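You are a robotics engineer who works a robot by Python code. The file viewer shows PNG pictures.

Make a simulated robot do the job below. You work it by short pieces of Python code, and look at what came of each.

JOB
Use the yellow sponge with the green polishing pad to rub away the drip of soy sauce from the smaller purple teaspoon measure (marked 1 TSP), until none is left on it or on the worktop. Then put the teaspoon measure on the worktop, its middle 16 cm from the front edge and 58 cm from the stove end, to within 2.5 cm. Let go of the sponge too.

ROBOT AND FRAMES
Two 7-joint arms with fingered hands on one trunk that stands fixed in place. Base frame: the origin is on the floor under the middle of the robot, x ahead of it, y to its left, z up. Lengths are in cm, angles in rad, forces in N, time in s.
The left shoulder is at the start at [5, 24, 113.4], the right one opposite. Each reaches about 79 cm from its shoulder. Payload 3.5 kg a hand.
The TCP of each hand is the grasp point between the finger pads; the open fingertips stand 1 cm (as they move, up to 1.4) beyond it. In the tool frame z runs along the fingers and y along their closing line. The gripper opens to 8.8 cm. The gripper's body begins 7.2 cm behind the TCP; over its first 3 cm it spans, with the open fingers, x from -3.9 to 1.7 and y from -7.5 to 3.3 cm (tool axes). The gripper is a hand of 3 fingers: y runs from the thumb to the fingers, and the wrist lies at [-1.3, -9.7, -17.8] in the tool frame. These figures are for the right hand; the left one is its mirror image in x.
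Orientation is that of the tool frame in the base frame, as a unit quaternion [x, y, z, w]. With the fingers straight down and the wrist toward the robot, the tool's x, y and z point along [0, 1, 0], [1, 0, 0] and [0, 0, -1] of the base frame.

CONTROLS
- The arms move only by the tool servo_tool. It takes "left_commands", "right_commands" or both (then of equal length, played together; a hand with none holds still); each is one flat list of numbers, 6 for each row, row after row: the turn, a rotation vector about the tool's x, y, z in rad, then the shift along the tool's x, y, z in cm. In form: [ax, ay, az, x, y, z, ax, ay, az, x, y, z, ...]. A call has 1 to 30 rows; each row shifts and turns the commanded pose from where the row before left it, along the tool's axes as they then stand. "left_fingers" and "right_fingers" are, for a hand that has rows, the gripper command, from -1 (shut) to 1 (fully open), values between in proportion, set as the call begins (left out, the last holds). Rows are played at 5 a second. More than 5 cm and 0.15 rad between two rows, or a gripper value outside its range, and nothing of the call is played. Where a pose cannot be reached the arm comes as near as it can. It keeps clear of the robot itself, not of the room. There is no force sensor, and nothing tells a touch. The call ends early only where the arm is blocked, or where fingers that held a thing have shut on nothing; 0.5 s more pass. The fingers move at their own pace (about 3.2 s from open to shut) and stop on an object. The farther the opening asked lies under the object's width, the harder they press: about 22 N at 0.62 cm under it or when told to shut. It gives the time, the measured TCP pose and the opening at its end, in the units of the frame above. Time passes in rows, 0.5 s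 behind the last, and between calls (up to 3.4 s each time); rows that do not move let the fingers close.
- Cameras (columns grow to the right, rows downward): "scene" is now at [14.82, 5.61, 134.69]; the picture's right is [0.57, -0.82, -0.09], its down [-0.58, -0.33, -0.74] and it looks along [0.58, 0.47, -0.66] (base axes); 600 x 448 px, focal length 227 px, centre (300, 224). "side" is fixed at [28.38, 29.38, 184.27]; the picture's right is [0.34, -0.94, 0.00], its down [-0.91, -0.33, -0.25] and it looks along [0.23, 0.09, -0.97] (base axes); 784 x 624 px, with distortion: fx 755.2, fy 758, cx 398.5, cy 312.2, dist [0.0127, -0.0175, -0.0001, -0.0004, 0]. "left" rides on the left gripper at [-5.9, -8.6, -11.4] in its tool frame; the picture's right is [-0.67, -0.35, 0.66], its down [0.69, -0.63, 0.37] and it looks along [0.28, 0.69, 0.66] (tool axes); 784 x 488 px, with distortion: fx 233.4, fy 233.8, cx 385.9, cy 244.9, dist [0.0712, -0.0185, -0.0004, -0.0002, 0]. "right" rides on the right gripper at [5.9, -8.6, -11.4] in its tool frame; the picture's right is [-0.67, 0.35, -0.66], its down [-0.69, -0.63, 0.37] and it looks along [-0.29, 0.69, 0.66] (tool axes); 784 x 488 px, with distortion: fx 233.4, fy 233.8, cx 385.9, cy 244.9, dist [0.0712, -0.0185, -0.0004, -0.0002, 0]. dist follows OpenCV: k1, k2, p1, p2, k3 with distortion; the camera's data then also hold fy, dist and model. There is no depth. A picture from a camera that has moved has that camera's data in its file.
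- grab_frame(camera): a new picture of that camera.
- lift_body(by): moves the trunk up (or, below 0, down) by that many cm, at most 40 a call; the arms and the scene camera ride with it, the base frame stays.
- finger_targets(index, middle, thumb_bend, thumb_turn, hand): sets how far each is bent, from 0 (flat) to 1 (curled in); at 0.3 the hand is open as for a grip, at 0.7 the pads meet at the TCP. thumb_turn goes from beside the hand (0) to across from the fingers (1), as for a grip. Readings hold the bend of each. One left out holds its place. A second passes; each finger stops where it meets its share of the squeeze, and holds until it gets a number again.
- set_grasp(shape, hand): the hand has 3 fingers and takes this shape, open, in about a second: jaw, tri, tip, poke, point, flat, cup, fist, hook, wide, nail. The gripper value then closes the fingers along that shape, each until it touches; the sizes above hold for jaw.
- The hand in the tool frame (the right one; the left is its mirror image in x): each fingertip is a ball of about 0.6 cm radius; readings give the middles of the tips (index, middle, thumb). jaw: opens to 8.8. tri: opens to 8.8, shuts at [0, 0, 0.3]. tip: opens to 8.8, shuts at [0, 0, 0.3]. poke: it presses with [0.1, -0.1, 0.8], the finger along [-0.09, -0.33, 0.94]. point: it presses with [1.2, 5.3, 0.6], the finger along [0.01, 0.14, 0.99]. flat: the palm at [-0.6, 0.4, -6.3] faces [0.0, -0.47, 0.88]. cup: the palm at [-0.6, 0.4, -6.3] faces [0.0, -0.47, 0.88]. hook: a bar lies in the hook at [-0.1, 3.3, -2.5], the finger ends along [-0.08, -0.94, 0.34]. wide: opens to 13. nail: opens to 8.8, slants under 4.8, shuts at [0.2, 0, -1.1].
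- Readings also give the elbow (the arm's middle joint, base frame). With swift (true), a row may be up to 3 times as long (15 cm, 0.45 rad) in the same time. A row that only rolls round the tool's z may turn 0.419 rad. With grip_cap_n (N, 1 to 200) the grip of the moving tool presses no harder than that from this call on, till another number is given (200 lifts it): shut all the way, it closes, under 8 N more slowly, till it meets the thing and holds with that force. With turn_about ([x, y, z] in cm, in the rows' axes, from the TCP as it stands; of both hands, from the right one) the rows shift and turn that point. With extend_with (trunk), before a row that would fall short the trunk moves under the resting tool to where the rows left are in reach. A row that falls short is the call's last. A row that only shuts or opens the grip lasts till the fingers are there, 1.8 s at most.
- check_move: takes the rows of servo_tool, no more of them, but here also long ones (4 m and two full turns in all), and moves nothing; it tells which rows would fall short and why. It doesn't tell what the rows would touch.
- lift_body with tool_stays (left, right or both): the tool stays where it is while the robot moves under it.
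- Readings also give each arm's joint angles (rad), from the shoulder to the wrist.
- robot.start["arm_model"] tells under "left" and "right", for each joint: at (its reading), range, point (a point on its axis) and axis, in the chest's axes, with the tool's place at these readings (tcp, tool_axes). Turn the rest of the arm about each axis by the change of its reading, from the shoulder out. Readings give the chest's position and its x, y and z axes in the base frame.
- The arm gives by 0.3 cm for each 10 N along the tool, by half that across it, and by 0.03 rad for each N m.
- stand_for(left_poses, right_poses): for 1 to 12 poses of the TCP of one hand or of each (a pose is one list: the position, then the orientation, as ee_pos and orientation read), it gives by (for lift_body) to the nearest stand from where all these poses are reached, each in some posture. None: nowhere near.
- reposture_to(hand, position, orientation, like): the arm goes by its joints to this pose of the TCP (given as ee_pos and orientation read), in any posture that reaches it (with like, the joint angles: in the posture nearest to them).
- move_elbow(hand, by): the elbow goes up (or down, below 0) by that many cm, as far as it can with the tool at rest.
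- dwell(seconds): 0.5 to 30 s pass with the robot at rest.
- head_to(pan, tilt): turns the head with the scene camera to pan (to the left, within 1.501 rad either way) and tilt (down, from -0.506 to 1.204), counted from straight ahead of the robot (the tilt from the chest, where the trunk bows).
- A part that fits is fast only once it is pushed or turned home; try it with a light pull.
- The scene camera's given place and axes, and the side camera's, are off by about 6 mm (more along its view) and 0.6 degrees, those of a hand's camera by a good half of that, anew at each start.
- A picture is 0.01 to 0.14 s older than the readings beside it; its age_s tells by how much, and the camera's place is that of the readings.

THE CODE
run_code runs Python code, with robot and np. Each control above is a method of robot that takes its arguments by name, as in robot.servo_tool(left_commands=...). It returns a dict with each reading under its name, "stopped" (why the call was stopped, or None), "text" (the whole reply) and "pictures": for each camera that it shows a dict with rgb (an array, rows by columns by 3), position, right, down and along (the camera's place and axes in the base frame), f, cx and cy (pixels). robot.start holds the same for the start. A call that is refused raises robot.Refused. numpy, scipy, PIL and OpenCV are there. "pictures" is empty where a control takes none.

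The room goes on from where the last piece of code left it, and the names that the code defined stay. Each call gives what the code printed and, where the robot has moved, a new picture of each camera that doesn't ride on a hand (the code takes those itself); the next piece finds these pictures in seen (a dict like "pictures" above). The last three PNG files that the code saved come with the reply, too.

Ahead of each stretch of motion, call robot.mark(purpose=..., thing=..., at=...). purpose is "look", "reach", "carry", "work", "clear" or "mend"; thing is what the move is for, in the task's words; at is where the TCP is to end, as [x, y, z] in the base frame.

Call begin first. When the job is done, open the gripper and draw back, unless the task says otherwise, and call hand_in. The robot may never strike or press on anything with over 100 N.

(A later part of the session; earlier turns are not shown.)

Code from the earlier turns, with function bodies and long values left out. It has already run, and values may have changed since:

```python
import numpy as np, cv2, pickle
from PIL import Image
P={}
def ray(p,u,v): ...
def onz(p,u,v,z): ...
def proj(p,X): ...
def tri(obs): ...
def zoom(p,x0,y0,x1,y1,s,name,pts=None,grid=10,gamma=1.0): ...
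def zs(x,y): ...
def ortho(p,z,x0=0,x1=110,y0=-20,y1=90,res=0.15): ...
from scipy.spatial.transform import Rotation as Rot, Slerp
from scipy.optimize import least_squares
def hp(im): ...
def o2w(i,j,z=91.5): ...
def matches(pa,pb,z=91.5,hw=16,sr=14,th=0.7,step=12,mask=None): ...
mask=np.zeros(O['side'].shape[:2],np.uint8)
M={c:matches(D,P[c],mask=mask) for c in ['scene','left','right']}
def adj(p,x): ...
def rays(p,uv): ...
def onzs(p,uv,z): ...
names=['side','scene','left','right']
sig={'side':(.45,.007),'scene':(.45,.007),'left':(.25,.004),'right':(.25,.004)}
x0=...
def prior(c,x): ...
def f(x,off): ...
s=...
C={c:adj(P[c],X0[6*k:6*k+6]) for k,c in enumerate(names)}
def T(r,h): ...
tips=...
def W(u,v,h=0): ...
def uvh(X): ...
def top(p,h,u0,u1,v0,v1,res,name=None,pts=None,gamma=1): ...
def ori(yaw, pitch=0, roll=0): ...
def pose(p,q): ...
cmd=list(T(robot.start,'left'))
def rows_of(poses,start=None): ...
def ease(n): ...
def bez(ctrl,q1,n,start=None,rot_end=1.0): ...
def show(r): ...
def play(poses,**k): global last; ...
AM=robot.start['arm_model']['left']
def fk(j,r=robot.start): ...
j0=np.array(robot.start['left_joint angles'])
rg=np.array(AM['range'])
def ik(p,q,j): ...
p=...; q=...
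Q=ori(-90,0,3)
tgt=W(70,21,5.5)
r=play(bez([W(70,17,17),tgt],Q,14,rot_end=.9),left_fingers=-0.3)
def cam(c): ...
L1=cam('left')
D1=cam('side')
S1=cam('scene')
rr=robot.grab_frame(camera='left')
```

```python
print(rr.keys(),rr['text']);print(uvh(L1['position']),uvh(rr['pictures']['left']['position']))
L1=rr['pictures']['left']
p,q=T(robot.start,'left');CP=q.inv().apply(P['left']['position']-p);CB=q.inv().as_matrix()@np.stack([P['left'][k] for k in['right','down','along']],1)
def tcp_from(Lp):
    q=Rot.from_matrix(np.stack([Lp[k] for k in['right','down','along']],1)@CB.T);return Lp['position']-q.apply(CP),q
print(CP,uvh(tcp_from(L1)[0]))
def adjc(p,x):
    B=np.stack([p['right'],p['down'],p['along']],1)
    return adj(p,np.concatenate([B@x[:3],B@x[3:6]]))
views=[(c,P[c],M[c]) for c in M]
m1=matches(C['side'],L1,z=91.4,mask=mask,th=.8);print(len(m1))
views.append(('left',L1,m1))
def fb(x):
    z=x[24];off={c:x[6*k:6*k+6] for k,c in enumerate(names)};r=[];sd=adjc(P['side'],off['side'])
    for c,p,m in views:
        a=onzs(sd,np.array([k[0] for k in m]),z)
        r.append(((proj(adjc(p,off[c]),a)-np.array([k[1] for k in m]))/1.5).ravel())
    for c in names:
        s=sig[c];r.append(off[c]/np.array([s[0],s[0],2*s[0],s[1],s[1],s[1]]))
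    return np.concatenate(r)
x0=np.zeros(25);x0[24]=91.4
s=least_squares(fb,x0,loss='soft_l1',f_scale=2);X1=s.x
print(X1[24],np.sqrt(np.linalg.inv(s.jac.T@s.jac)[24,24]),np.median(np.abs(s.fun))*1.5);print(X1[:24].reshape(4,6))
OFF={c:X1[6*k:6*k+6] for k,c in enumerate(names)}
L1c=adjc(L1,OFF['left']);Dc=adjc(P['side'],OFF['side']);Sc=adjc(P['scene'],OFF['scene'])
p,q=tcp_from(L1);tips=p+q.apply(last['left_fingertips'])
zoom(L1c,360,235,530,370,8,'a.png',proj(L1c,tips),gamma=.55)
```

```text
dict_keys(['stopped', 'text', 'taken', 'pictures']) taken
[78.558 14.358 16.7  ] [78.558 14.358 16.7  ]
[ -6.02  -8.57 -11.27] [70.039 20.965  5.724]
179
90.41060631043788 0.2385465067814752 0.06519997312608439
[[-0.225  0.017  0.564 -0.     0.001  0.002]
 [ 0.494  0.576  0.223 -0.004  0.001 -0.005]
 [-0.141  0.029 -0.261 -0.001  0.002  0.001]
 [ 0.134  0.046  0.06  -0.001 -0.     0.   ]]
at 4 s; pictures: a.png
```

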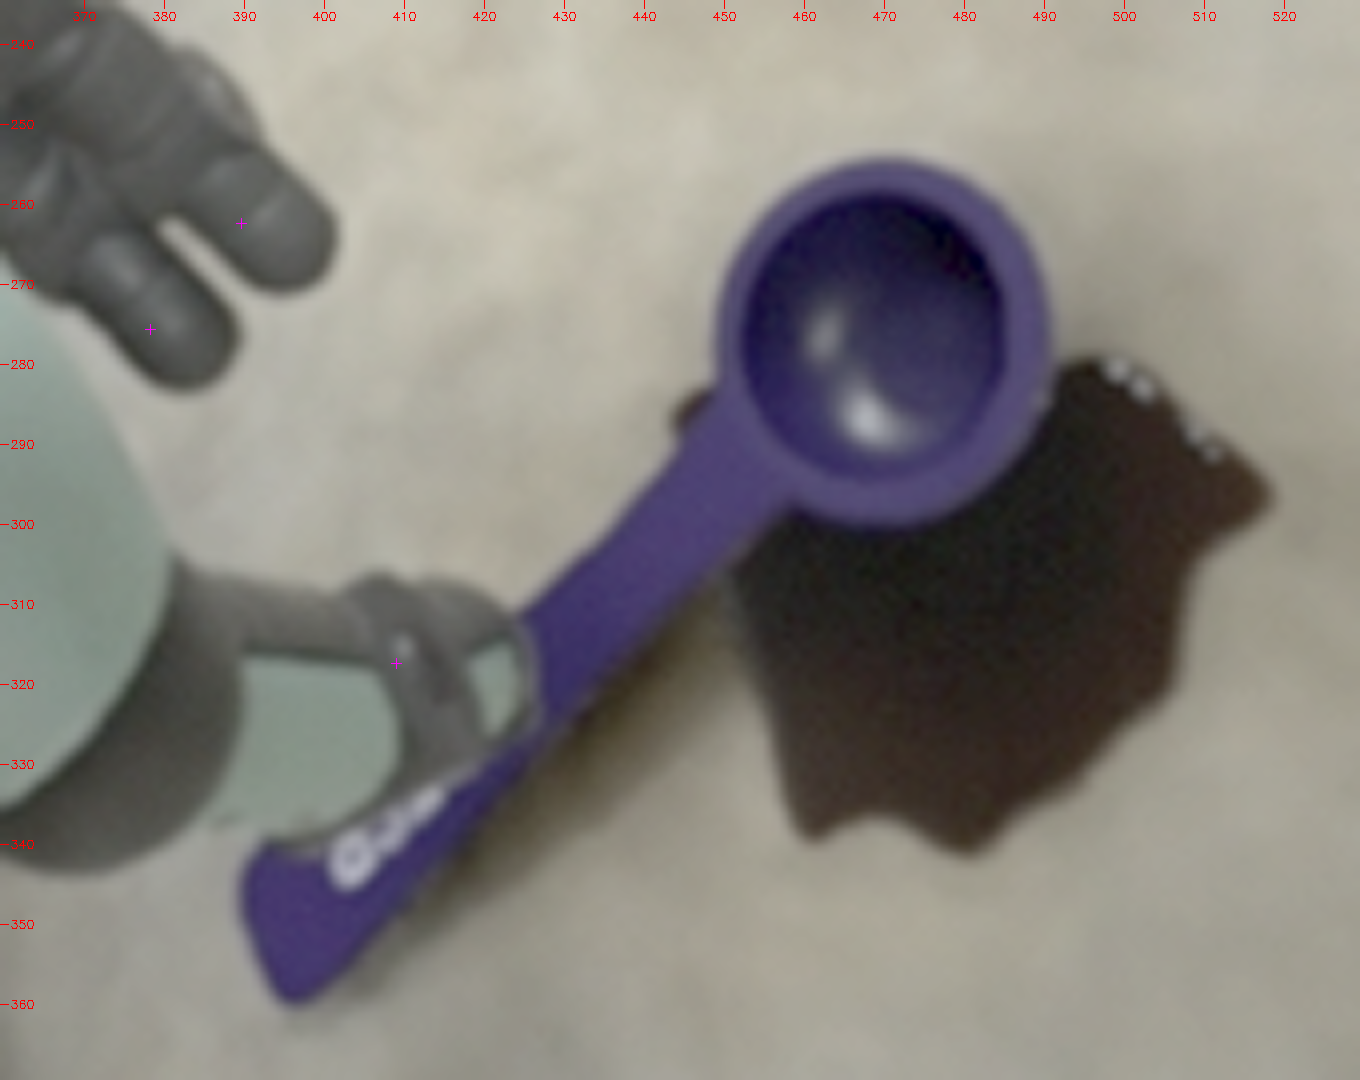

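```python
def nomcam(h='left'):
    B=np.array([[-0.6701,-0.3493,0.6549],[0.6862,-0.628,0.3671],[0.2831,0.6953,0.6606]])
    B=(B+np.array([[-0.6691,-0.3524,0.6542],[0.6871,-0.6289,0.364],[0.2831,0.6931,0.6629]]))/2
    d=dict(P['left']);d.update(position=np.array([-5.9,-8.6,-11.4]),right=B[0],down=B[1],along=B[2]);return d
NC=nomcam()
print(proj(NC,last['left_fingertips']),proj(adjc(NC,OFF['left']),last['left_fingertips']))
print(proj(NC,robot.start['left_fingertips']))
zoom(P['left'],330,205,410,275,14,'a.png',proj(adjc(NC,OFF['left']),robot.start['left_fingertips']),gamma=.6)
p,q=T(last,'left');tips=p+q.apply(last['left_fingertips'])
zoom(D1,195,210,295,300,12,'b.png',proj(adjc(D1,OFF['side']),tips),gamma=.7)
zoom(S1,200,160,265,225,16,'c.png',proj(adjc(S1,OFF['scene']),tips),gamma=.7)
print(q.inv().apply(L1['position']-p),S1['position'],P['scene']['position'])
```

```text
[[390.158 262.315]
 [378.687 275.72 ]
 [409.948 317.954]] [[391.564 261.415]
 [380.221 274.645]
 [411.419 315.799]]
[[377.067 237.699]
 [366.116 249.709]
 [432.58  366.877]]
[ -5.816  -8.651 -11.399] [ 14.92   5.65 134.67] [ 14.82   5.61 134.69]
at 4 s; pictures: a.png, b.png, c.png
```

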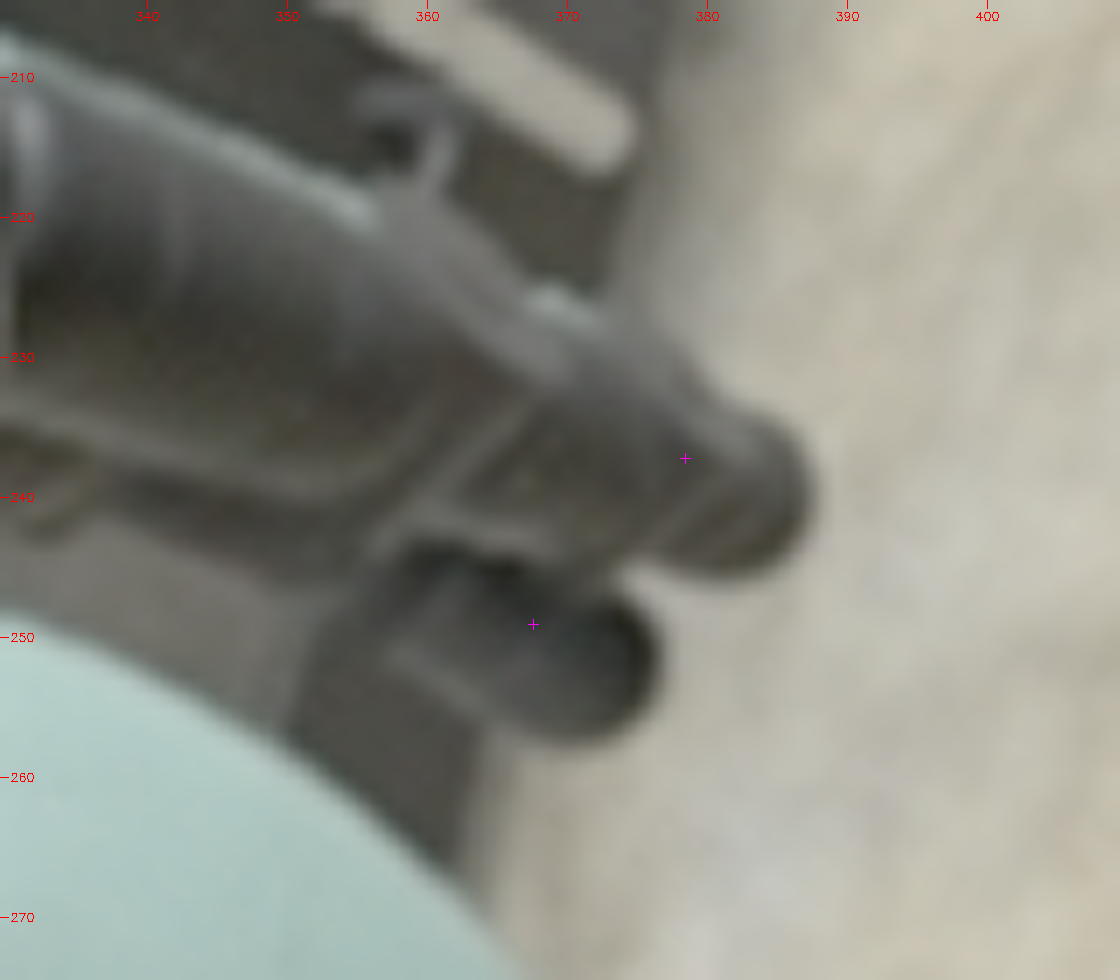

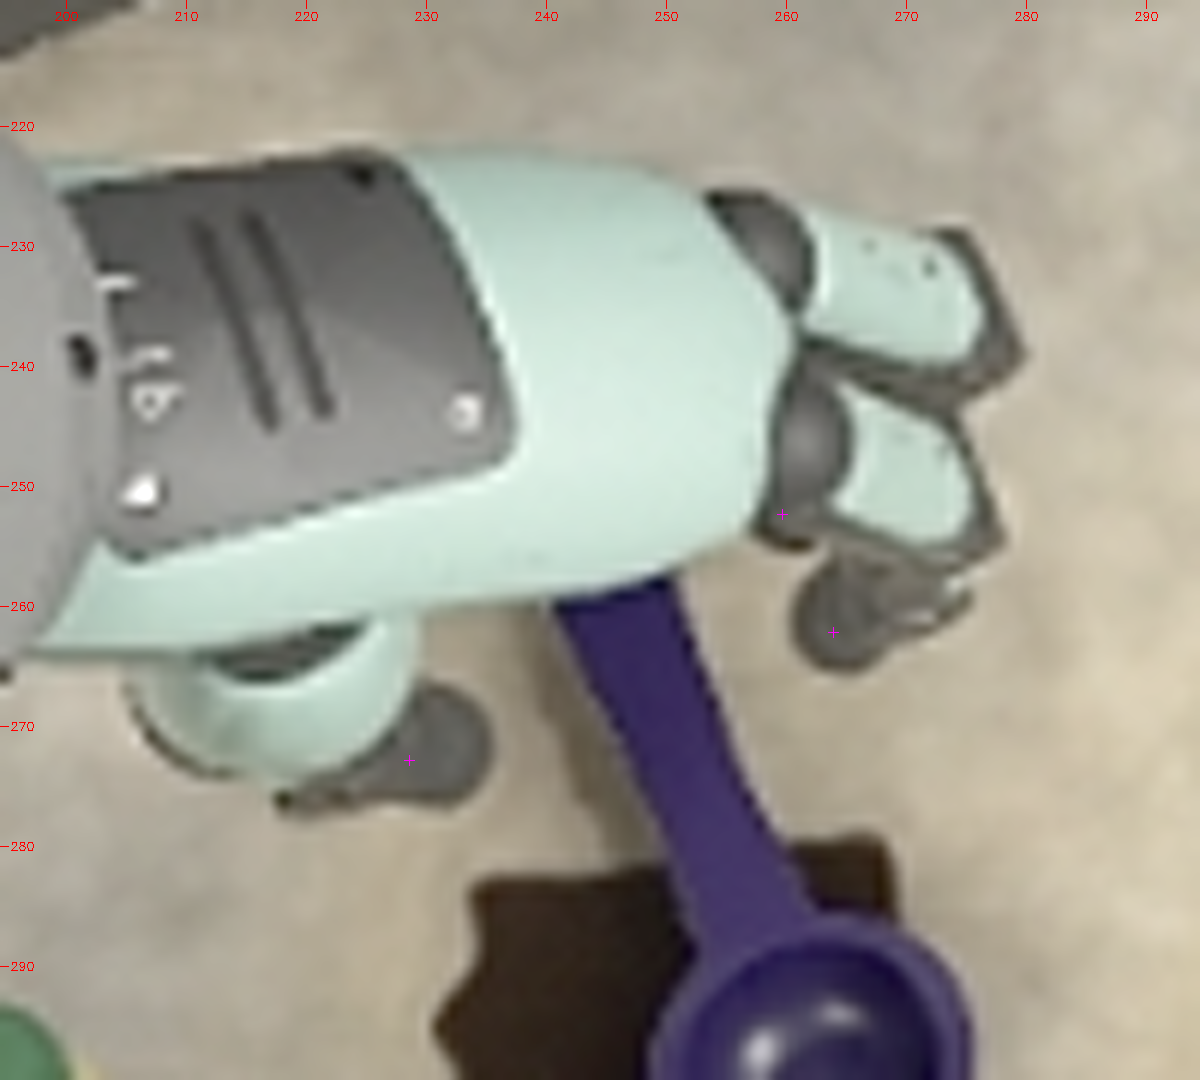

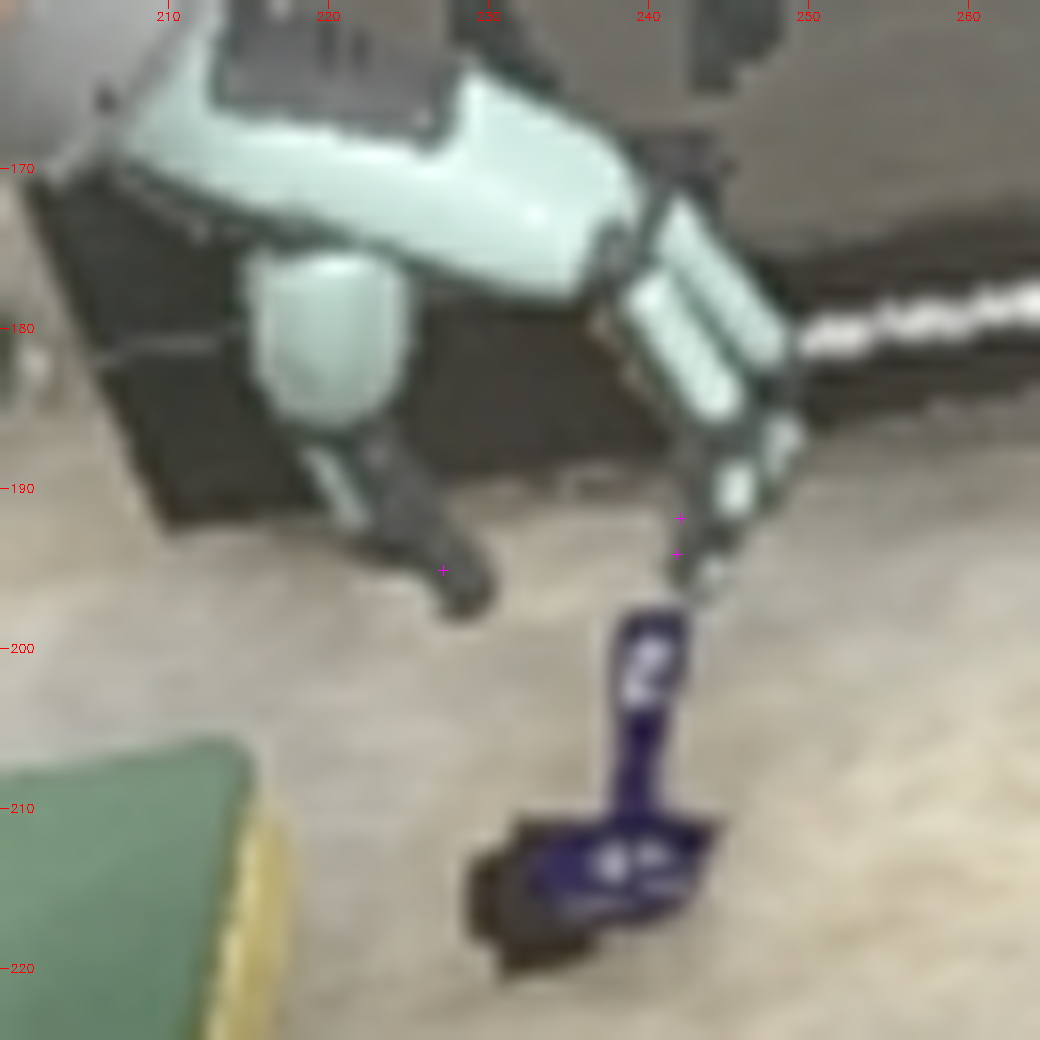

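```python
ZT=X1[24]
Lc=adjc(P['left'],OFF['left']);Rc=adjc(P['right'],OFF['right']);S1c=adjc(S1,OFF['scene'])
e=np.array([onz(Sc,497.5,210.3,ZT),onz(Sc,400,228.2,ZT),onz(Lc,530.3,5,ZT),onz(Lc,521.7,79,ZT),onz(Dc,369.5,401.3,ZT),onz(Dc,317,427,ZT),onz(Rc,340,232,ZT),onz(Rc,387,236.5,ZT)])
m=e.mean(0);_,_,vt=np.linalg.svd(e-m);U=vt[0]*np.sign(vt[0][1]);V=np.array([U[1],-U[0],0]);print(U,(e-m)@V)
se=np.array([onz(Sc,497.5,210.3,ZT),onz(Sc,446,172.5,ZT),onz(Lc,530.3,5,ZT),onz(Lc,480,38,ZT),onz(Rc,402.5,225,ZT),onz(Rc,382.5,150,ZT),onz(Dc,688,0,ZT)])
O0=m+U*np.median((se-m)@U);print(O0,uvh(se)[:,0])
print('cmd',uvh(cmd[0]),'tips read',uvh(tips))
a=tri([(L1c,395,264.3),(Dc,265,261)]);print('index',uvh(a[0]),a[1])
a=tri([(L1c,395,264.3),(Dc,265,261),(S1c,243.3,195.2)]);print('index',uvh(a[0]),a[1])
a=tri([(Dc,230.5,271.5),(S1c,228.3,196.3)]);print('thumb',uvh(a[0]),a[1])
a=tri([(L1c,469.5,277),(Dc,262,298.3)]);print('rim',uvh(a[0]),a[1])
a=tri([(L1c,518.5,296),(Dc,248.5,319.7)]);print('drip',uvh(a[0]),a[1])
a=tri([(L1c,461,339.5),(Dc,233.8,283)]);print('drip',uvh(a[0]),a[1])
a=tri([(L1c,402.8,342),(Dc,238,244.5)]);print('P',uvh(a[0]),a[1])
def onu(p,x,y,u):
    o,d=ray(p,x,y);return uvh(o+d*(u-uvh(o)[0])/(d@U))
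for x,y in [(240.5,260),(247,272),(250,281)]: print('edge+',uvh(onz(Dc,x,y,ZT+1.2)))
for x,y in [(251,259),(255.5,270),(260,280)]: print('edge-',uvh(onz(Dc,x,y,ZT+1.2)))
um=uvh(onz(Dc,255.5,270,ZT+1.2))[0]
for x,y in [(449,283.5),(443,292),(435,302),(424,311)]: print('far edge',onu(L1c,x,y,um))
top(L1c,2.95,66,90,8,30,.025,'a.png');top(Dc,2.95,66,90,8,30,.025,'b.png')
```

```text
[-0.707  0.707 -0.   ] [ 0.046  0.198 -0.13  -0.077  0.041 -0.102  0.039 -0.015]
[84.583 -8.562 90.411] [-0.     0.091  0.129 -0.123 -0.041 -0.035  0.018]
cmd [71.574 20.654  6.489] tips read [[69.408 19.867  6.217]
 [69.397 21.284  6.116]
 [73.757 20.354  6.406]]
index [69.254 20.219  5.539] [0.0, 0.0]
index [69.211 20.247  5.509] [0.01, 0.05, 0.06]
thumb [73.581 20.642  5.789] [0.04, 0.04]
rim [71.622 17.453  1.059] [0.04, 0.04]
drip [74.337 15.968 -0.181] [0.05, 0.05]
drip [74.218 21.392 -0.461] [0.03, 0.03]
P [71.743 25.719  0.499] [0.07, 0.07]
edge+ [72.17  23.289  1.2  ]
edge+ [72.021 21.455  1.2  ]
edge+ [72.126 20.189  1.2  ]
edge- [70.902 22.847  1.2  ]
edge- [70.939 21.245  1.2  ]
edge- [70.925 19.776  1.2  ]
far edge [70.939 19.009  1.112]
far edge [70.939 19.963  0.742]
far edge [70.939 21.188  0.392]
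far edge [70.939 22.463  0.508]
at 4 s; pictures: a.png, b.png
```

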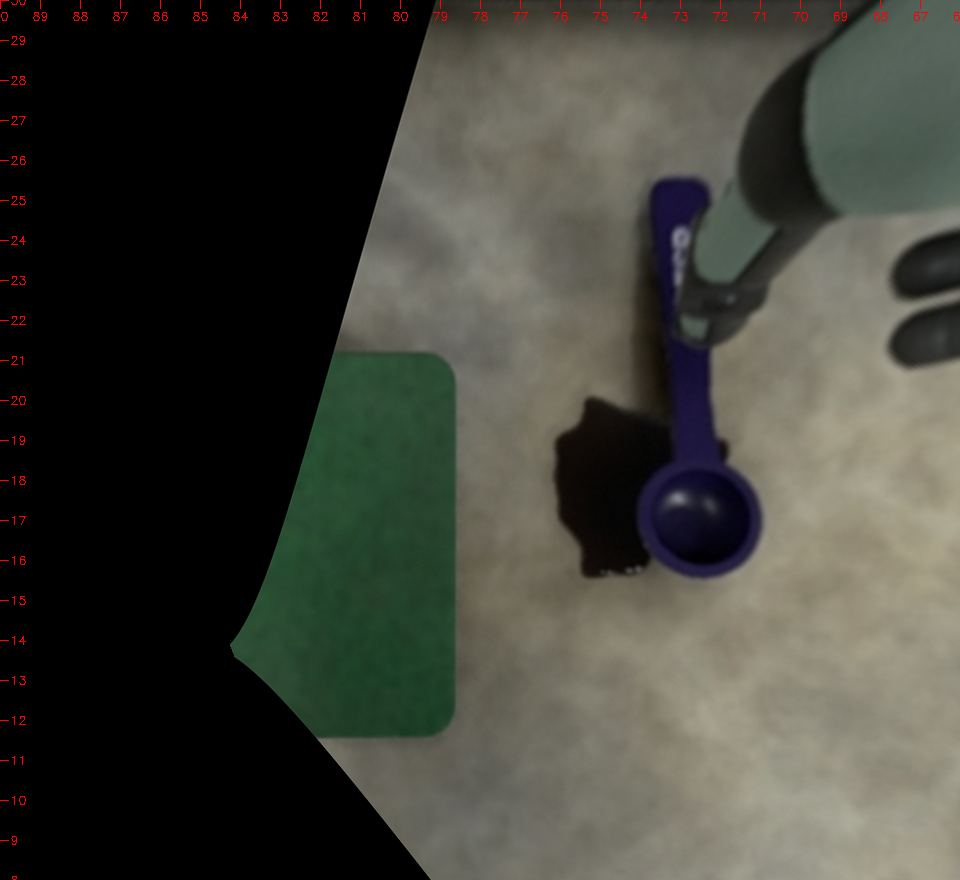

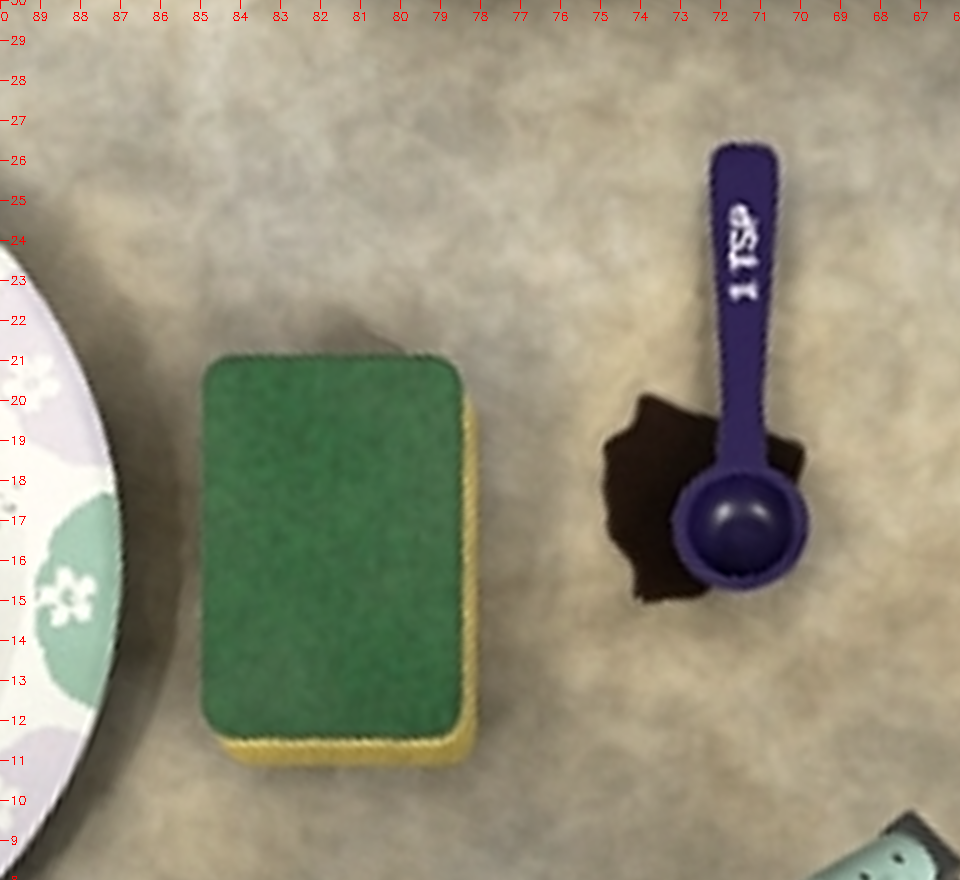

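```python
def matches2(pa,pb,rng=(-2,112,-2,34),res=.1,hw=18,sr=10,th=.8,step=14):
    u0,u1,v0,v1=rng
    a=top(pa,0,*rng,res);b=top(pb,0,*rng,res)
    def h(im):
        g=np.log(im.astype(np.float32)+20);return cv2.GaussianBlur(g,(0,0),2)-cv2.GaussianBlur(g,(0,0),7)
    A,B=h(a),h(b);out=[];n=hw+sr
    for i in range(n,A.shape[0]-n-1,step):
        for j in range(n,A.shape[1]-n-1,step):
            t=A[i-hw:i+hw+1,j-hw:j+hw+1]
            if v1-i*res<2.3 or u1-j*res<2.3 or np.abs(t).max()>0.13 or t.std()<0.004 or a[i,j].mean()<90: continue
            m=cv2.matchTemplate(B[i-n:i+n+1,j-n:j+n+1],t,cv2.TM_CCOEFF_NORMED)
            _,mx,_,(x,y)=cv2.minMaxLoc(m)
            if mx<th or min(x,y)==0 or max(x,y)==2*sr: continue
            dx=.5*(m[y,x-1]-m[y,x+1])/(m[y,x-1]-2*m[y,x]+m[y,x+1]);dy=.5*(m[y-1,x]-m[y+1,x])/(m[y-1,x]-2*m[y,x]+m[y+1,x])
            out.append((proj(pa,W(u1-j*res,v1-i*res))[0],proj(pb,W(u1-(j+x+dx-sr)*res,v1-(i+y+dy-sr)*res))[0],mx,u1-j*res,v1-i*res))
    if len(out)>8:
        a=onzs(pa,[k[0] for k in out],ZT)[:,:2];b=onzs(pb,[k[1] for k in out],ZT)[:,:2]
        _,ok=cv2.findHomography(a,b,cv2.RANSAC,.07);out=[k for k,o in zip(out,ok) if o]
    return out
views=[(c,p,matches2(Dc,adjc(p,OFF[c]))) for c,p in [('scene',P['scene']),('left',P['left']),('right',P['right']),('left',L1)]]
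print([len(v[2]) for v in views])
def bundle(views,po=0.,extra=None):
    def cams(x):
        off={c:x[6*k:6*k+6] for k,c in enumerate(names)}
        def sh(p): p=dict(p);p['cx']-=po;p['cy']-=po;return p
        return off,sh(adjc(P['side'],off['side'])),[sh(adjc(p,off[c]+x[25+6*i:31+6*i])) for i,(c,p,m) in enumerate(views)]
    def fb(x):
        z=x[24];off,sd,cs=cams(x);r=[]
        for (c,p,m),pc in zip(views,cs):
            a=onzs(sd,np.array([k[0] for k in m]),z)
            r.append(((proj(pc,a)-np.array([k[1] for k in m]))/.5).ravel())
        if extra: r.append(extra(sd,cs,z))
        for c in names:
            s=sig[c];r.append(off[c]/np.array([s[0],s[0],2*s[0],s[1],s[1],s[1]])/.8)
        r.append((x[25:].reshape(-1,6)/[.07,.07,.07,.002,.002,.002]).ravel())
        return np.concatenate(r)
    x0=np.zeros(25+6*len(views));x0[24]=90.6
    s=least_squares(fb,x0);x=s.x
    print('z',x[24],np.sqrt(np.linalg.inv(s.jac.T@s.jac)[24,24]),'cost',s.cost,np.median(np.abs(s.fun))*.5);print(np.delete(x,24).reshape(-1,6))
    return (x[24],)+cams(x)
for po in [0,.5]:
    z,off,sd,cs=bundle(views,po)
    for nm,a,b in [('index',(395,264.3),(265,261)),('rim',(469.5,277),(262,298.3)),('drip',(518.5,296),(248.5,319.7)),('drip',(461,339.5),(233.8,283)),('P',(402.8,342),(238,244.5))]:
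        t=tri([(cs[3],*a),(sd,*b)]);print(nm,uvh(t[0])-[0,0,z-ZT],t[1])
    print('corner',uvh(onz(cs[0],497.5,210.3,z)),uvh(onz(cs[1],530.3,5,z)),uvh(onz(cs[3],357.7,32.2,z)))
```

```text
[562, 524, 472, 410]
z 90.64551495663474 0.20556788080298935 cost 63.47784181459215 0.03787464567972165
[[ 0.133 -0.168  0.758 -0.003 -0.004  0.003]
 [ 0.497  0.629  0.438 -0.002 -0.003 -0.003]
 [-0.227 -0.016 -0.284 -0.001  0.002  0.002]
 [ 0.027 -0.066  0.045 -0.001 -0.002  0.001]
 [ 0.019  0.024  0.004 -0.    -0.    -0.   ]
 [-0.06   0.012 -0.02  -0.002  0.     0.   ]
 [ 0.003 -0.008  0.001 -0.    -0.001  0.   ]
 [ 0.032 -0.014  0.011  0.002  0.001  0.   ]]
index [69.367 20.12   5.564] [0.02, 0.02]
rim [71.749 17.354  1.234] [0.03, 0.03]
drip [74.436 15.883  0.074] [0.02, 0.02]
drip [74.324 21.187 -0.126] [0.05, 0.05]
P [71.857 25.521  0.664] [0.01, 0.01]
corner [0.758 0.01  0.235] [ 0.857 -0.148  0.235] [0.729 0.008 0.235]
z 90.66640986657644 0.2055369535632128 cost 56.12841186076625 0.03572957222104378
[[ 0.031 -0.055  0.65  -0.001 -0.004  0.003]
 [ 0.394  0.6    0.338  0.    -0.003 -0.004]
 [-0.236 -0.048 -0.356 -0.001 -0.     0.002]
 [-0.055 -0.082  0.056  0.    -0.002  0.001]
 [ 0.015  0.023  0.003  0.    -0.    -0.   ]
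 [-0.047  0.003 -0.031 -0.001 -0.     0.   ]
 [-0.007 -0.01   0.002  0.    -0.001  0.001]
 [ 0.018 -0.009  0.021  0.001  0.     0.   ]]
index [69.388 20.127  5.584] [0.02, 0.02]
rim [71.763 17.369  1.244] [0.03, 0.03]
drip [74.457 15.89   0.084] [0.02, 0.02]
drip [74.345 21.208 -0.116] [0.05, 0.05]
P [71.871 25.55   0.664] [0.01, 0.01]
corner [0.685 0.034 0.256] [ 0.76  -0.137  0.256] [0.608 0.009 0.256]
at 4 s; pictures: none, as the robot has not moved
```

```python
ZT=z;OFF=off;Dc=sd;Sc,Lc,Rc,L1c=cs
def cor(p,c):
    p=adjc(p,OFF[c]);p['cx']-=.5;p['cy']-=.5;return p
def setframe():
    global U,V,O0
    e=np.array([onz(Sc,497.5,210.3,ZT),onz(Sc,400,228.2,ZT),onz(Lc,530.3,5,ZT),onz(Lc,521.7,79,ZT),onz(Dc,369.5,401.3,ZT),onz(Dc,317,427,ZT),onz(Rc,340,232,ZT),onz(Rc,387,236.5,ZT)])
    m=e.mean(0);_,_,vt=np.linalg.svd(e-m);U=vt[0]*np.sign(vt[0][1]);V=np.array([U[1],-U[0],0]);print(U,(e-m)@V)
    se=np.array([onz(Sc,497.5,210.3,ZT),onz(Sc,446,172.5,ZT),onz(Lc,530.3,5,ZT),onz(Lc,480,38,ZT),onz(Rc,402.5,225,ZT),onz(Rc,382.5,150,ZT),onz(Dc,688,0,ZT)])
    O0=m+U*np.median((se-m)@U);print(O0,uvh(se)[:,0])
setframe()
print('cmd',uvh(cmd[0]),'tips',uvh(tips))
def purple(im):
    f=im.astype(float);return (f[...,2]>f[...,1]*1.15+3)
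im=top(Dc,.7,66,76,14,30,.02);mk=purple(im)
eg={}
for v in np.arange(19.3,27.6,.5):
    j=np.where(mk[int((30-v)/.02)])[0]
    if len(j): eg[v]=(76-j.min()*.02,76-j.max()*.02)
mkL=purple(cv2.resize(L1['rgb'],None,fx=4,fy=4,interpolation=cv2.INTER_CUBIC))
for v,(a,b) in eg.items():
    hs=np.arange(-2,4,.02);o=[]
    for u in (a,b):
        uv=proj(L1c,[W(u,v,h) for h in hs]);k=mkL[((uv[:,1]+.5)*4).astype(int),((uv[:,0]+.5)*4).astype(int)]
        o.append((hs[k].min(),hs[k].max()) if k.any() else (np.nan,np.nan))
    print(f'v {v:.1f} u {a:.2f} {b:.2f} mid {(a+b)/2:.2f} w {a-b:.2f} under {o[0][0]:.2f} top {o[1][1]:.2f}')
top(Dc,.7,65,77,14,30,.016,'a.png');top(L1c,.7,65,77,14,30,.016,'b.png',gamma=.6)
```

```text
[-0.707  0.708  0.   ] [ 0.057  0.186 -0.114 -0.066  0.044 -0.099  0.032 -0.041]
[84.123 -8.134 90.666] [ 0.056  0.063  0.131 -0.109 -0.028 -0.066  0.   ]
cmd [70.958 20.636  6.234] tips [[68.791 19.851  5.961]
 [68.781 21.267  5.86 ]
 [73.14  20.335  6.15 ]]
v 19.3 u 71.92 70.38 mid 71.15 w 1.54 under 1.34 top 1.12
v 19.8 u 71.82 70.46 mid 71.14 w 1.36 under 1.16 top 0.92
v 20.3 u 71.66 70.58 mid 71.12 w 1.08 under 0.84 top 0.98
v 20.8 u 71.62 70.60 mid 71.11 w 1.02 under 0.76 top 0.86
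v 21.3 u 71.64 70.58 mid 71.11 w 1.06 under 0.68 top 0.88
v 21.8 u 71.66 70.52 mid 71.09 w 1.14 under 0.68 top 0.72
v 22.3 u 71.68 70.52 mid 71.10 w 1.16 under 0.52 top 0.68
v 22.8 u 71.72 70.48 mid 71.10 w 1.24 under 0.56 top -0.16
v 23.3 u 71.74 70.42 mid 71.08 w 1.32 under 0.42 top -0.92
v 23.8 u 71.78 70.38 mid 71.08 w 1.40 under 0.40 top -1.58
v 24.3 u 71.80 70.34 mid 71.07 w 1.46 under 0.28 top -1.72
v 24.8 u 71.84 70.30 mid 71.07 w 1.54 under 0.32 top -1.72
v 25.3 u 71.90 70.28 mid 71.09 w 1.62 under 0.28 top -1.66
v 25.8 u 71.90 70.22 mid 71.06 w 1.68 under 0.20 top -1.92
v 26.3 u 71.92 70.20 mid 71.06 w 1.72 under 0.12 top -1.50
v 26.8 u 71.88 70.22 mid 71.05 w 1.66 under -0.02 top -1.82
v 27.3 u 71.34 71.34 mid 71.34 w 0.00 under -1.22 top 0.52
at 4 s; pictures: a.png, b.png
```

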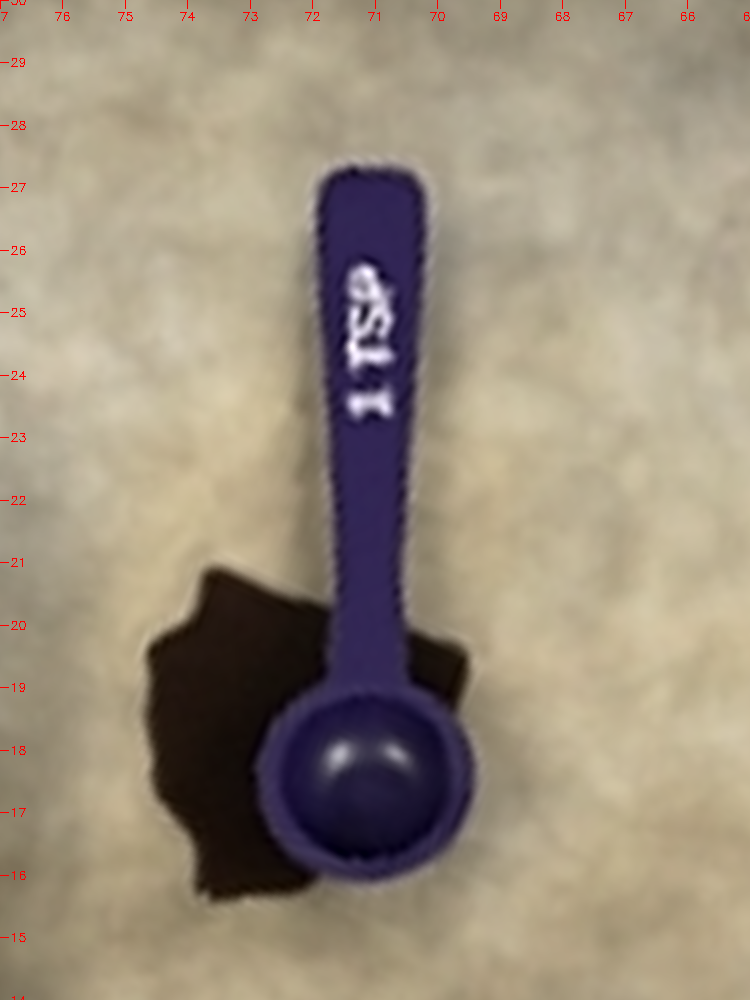

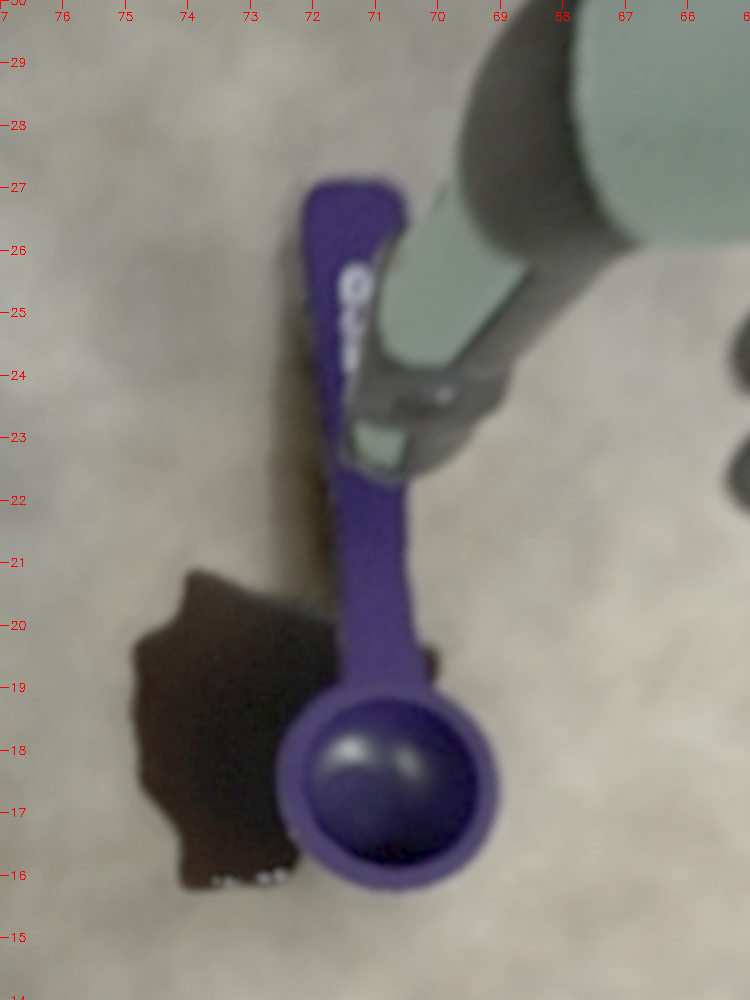

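```python
Q=ori(-90,0,1.5)
robot.mark(purpose='reach',thing='purple teaspoon measure',at=[float(a) for a in W(71.1,21.3,1.25)])
r=play(bez([W(71.1,21.3,3.5),W(71.1,21.3,1.3)],Q,7),left_fingers=-0.47)
L2=cam('left');D2=cam('side');S2=cam('scene')
L2c=cor(L2,'left');p,q=T(last,'left');tips=p+q.apply(last['left_fingertips']);print(uvh(tips))
zoom(L2c,340,200,520,360,7,'a.png',proj(L2c,tips),gamma=.6)
zoom(D2,200,215,300,325,10,'b.png',proj(Dc,tips),gamma=.7)
zoom(S2,200,170,265,230,16,'c.png',proj(cor(S2,'scene'),tips),gamma=.7)
```

```text
t 5.5 stop None uvh [71.07  21.148  1.394] err [-0.03  -0.152  0.094] rot [ 0.003 -0.001  0.003] open 2.12 tips [[-0.5, 1.74, 0.4], [0.96, 1.72, 0.4], [-0.04, -1.8, 0.38]] 
  j [0.541, 1.213, 0.11, 1.026, 2.187, -1.827, -0.572] elbow [88.806 -5.502 14.754] chest [1.91, 0.25, 113.71]
[[69.333 20.652  0.977]
 [69.348 22.112  1.013]
 [72.871 21.123  1.018]]
at 5 s; pictures: scene, side, a.png, b.png, c.png
```

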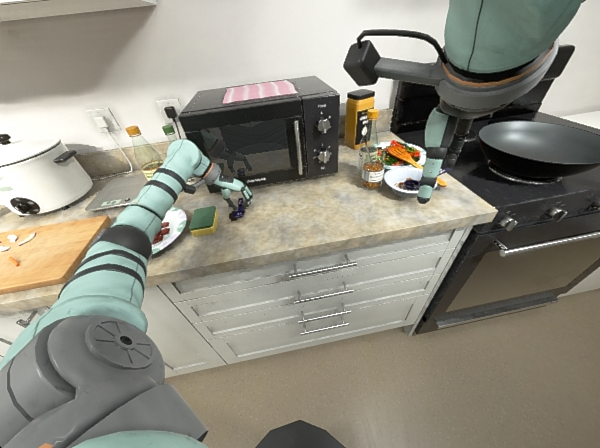

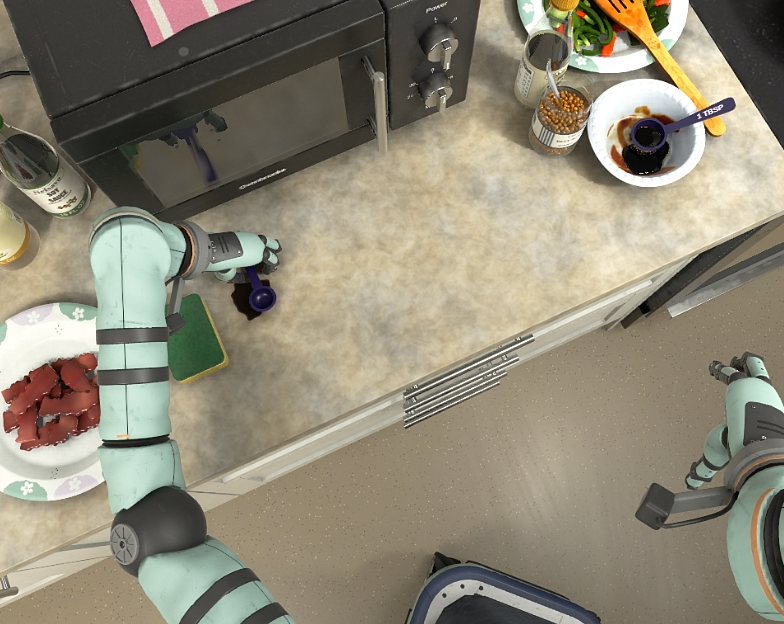

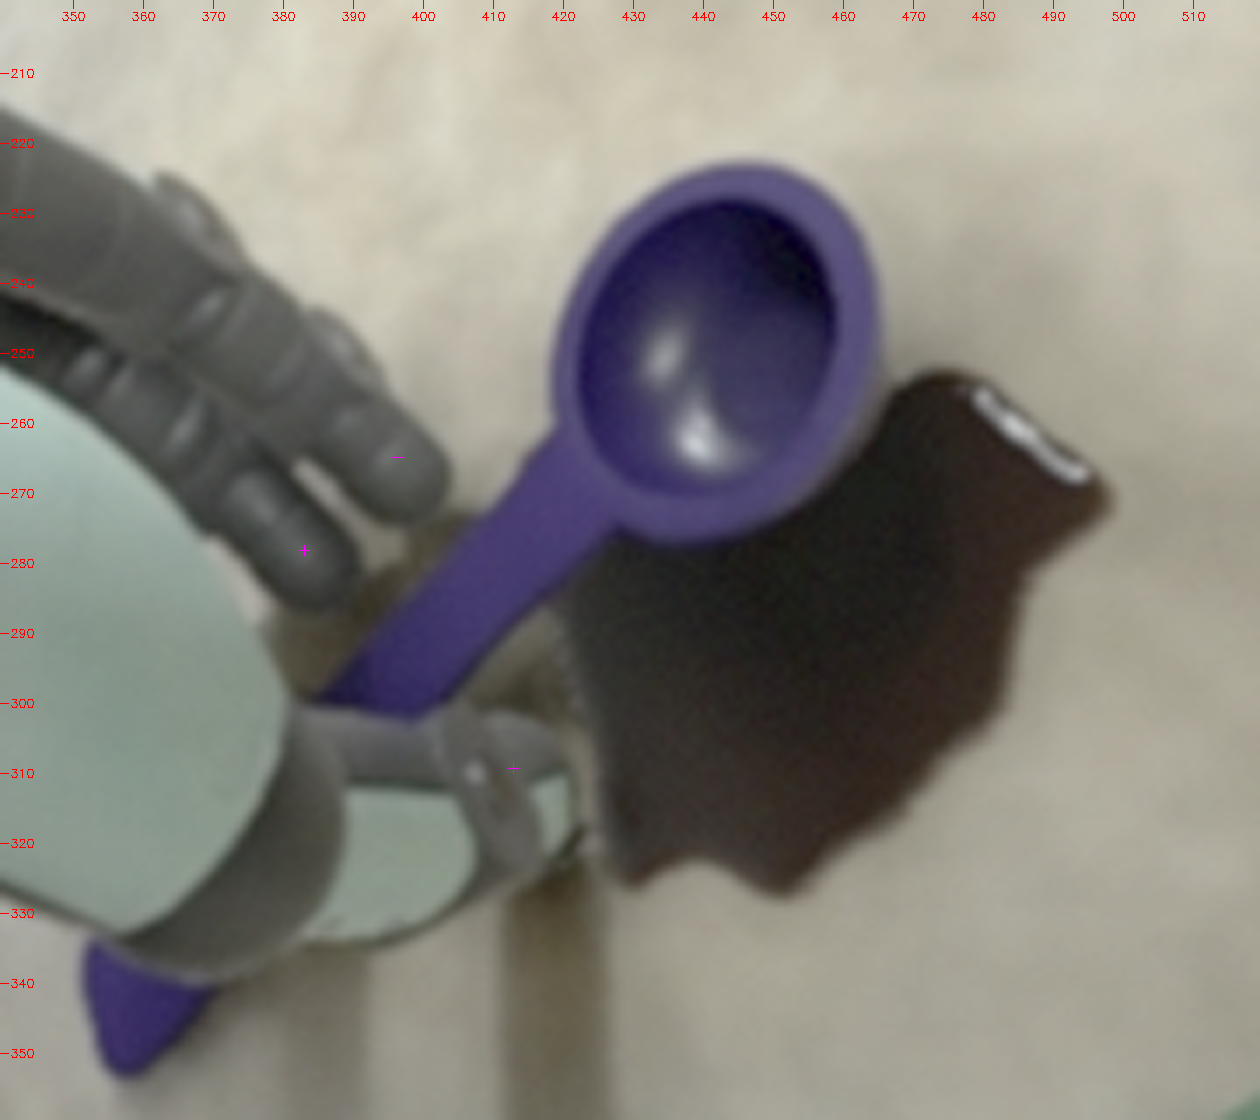

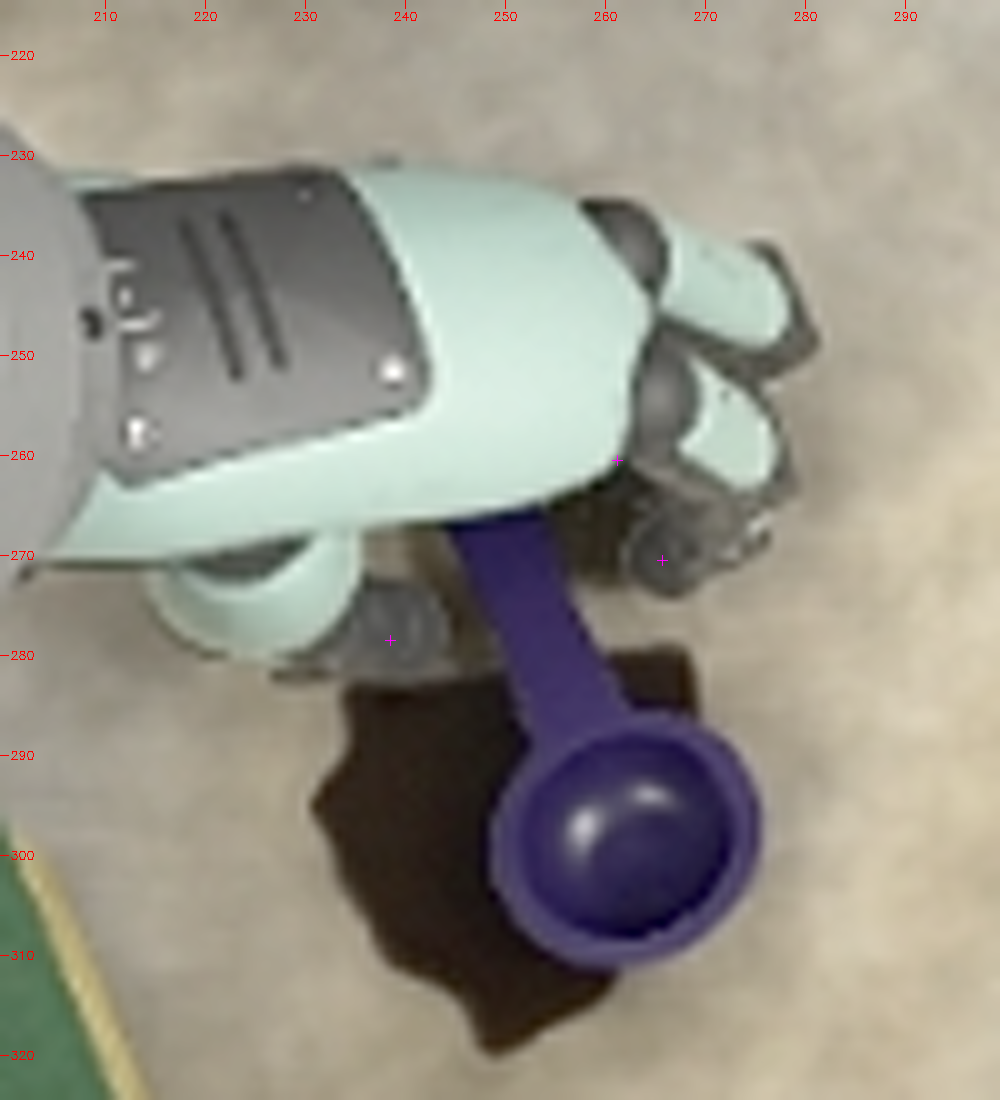

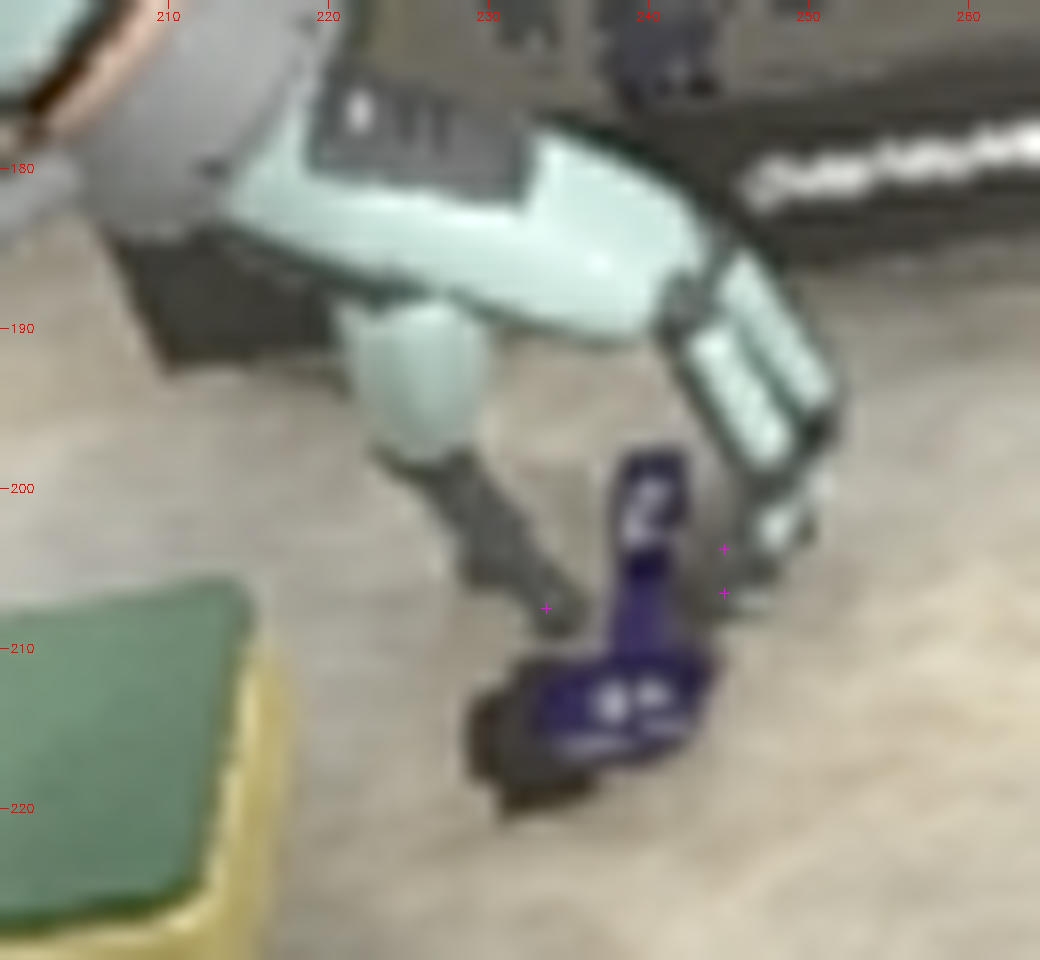

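```python
def register(p,c,**k):
    pc=cor(p,c);m=matches2(Dc,pc,**k)
    a=onzs(Dc,np.array([k[0] for k in m]),ZT);b=np.array([k[1] for k in m])
    s=least_squares(lambda x:np.concatenate([((proj(adjc(pc,x),a)-b)/.3).ravel(),x/[.15,.15,.15,.004,.004,.004]]),np.zeros(6))
    print(len(m),s.x);return adjc(pc,s.x)
L2c=register(L2,'left')
for nm,a,b in [('index',(396.7,267.3),(266,269.7)),('thumb',(411,310),(239.3,277.3)),('rim',(442,249.7),(262,298.3)),('drip',(498.5,271),(248.5,319.7)),('drip',(429,326.5),(233.8,283))]:
    t=tri([(L2c,*a),(Dc,*b)]);print(nm,uvh(t[0]),t[1])
for x,y in [(409,273),(400,283),(390,293.5)]: print('far top edge',onu(L2c,x,y,70.58))
for x,y in [(420,284),(411,291),(403,299.5)]: print('near low edge',onu(L2c,x,y,71.64))
```

```text
372 [-0.003 -0.097  0.078  0.003 -0.     0.001]
index [69.267 20.746  0.844] [0.04, 0.04]
thumb [72.711 21.189  1.074] [0.02, 0.02]
rim [71.152 17.329  1.234] [0.06, 0.06]
drip [73.845 15.892  0.024] [0.03, 0.03]
drip [73.715 21.188 -0.046] [0.03, 0.03]
far top edge [70.58  20.004  1.078]
far top edge [70.58  21.002  0.981]
far top edge [70.58  22.111  0.92 ]
near low edge [71.64  19.835  0.846]
near low edge [71.64  20.579  0.965]
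near low edge [71.64  21.43   0.883]
at 5 s; pictures: none, as the robot has not moved
```

```python
g=W(71.1,21.3,1.12)
r=play([(g,Q),(g,Q)],left_fingers=-1,grip_cap_n=12)
L3=cam('left');zoom(L3,340,200,520,360,6,'a.png',gamma=.6)
if 0.6<r['left_opening']<1.4:
    robot.mark(purpose='carry',thing='purple teaspoon measure',at=[float(a) for a in W(74,21.2,5.6)])
    r=play(bez([W(71.1,21.3,4.5),W(74,21.2,5.6)],Q,7))
    L4=cam('left');D4=cam('side');S4=cam('scene');R4=cam('right')
    zoom(L4,330,180,620,420,4,'b.png',gamma=.6,grid=20)
    zoom(S4,185,165,265,240,14,'c.png',gamma=.6)
```

```text
t 6.3 stop None uvh [71.028 21.105  1.394] err [-0.072 -0.195  0.274] rot [0.006 0.002 0.003] open 0.42 tips [[-0.49, 1.03, 0.41], [0.93, 1.15, 0.38], [0.04, -1.45, 0.36]] 
  j [0.545, 1.211, 0.106, 1.023, 2.183, -1.826, -0.574] elbow [89.188 -5.347 14.564] chest [1.79, 0.16, 113.85]
at 6 s; pictures: scene, side, a.png
```

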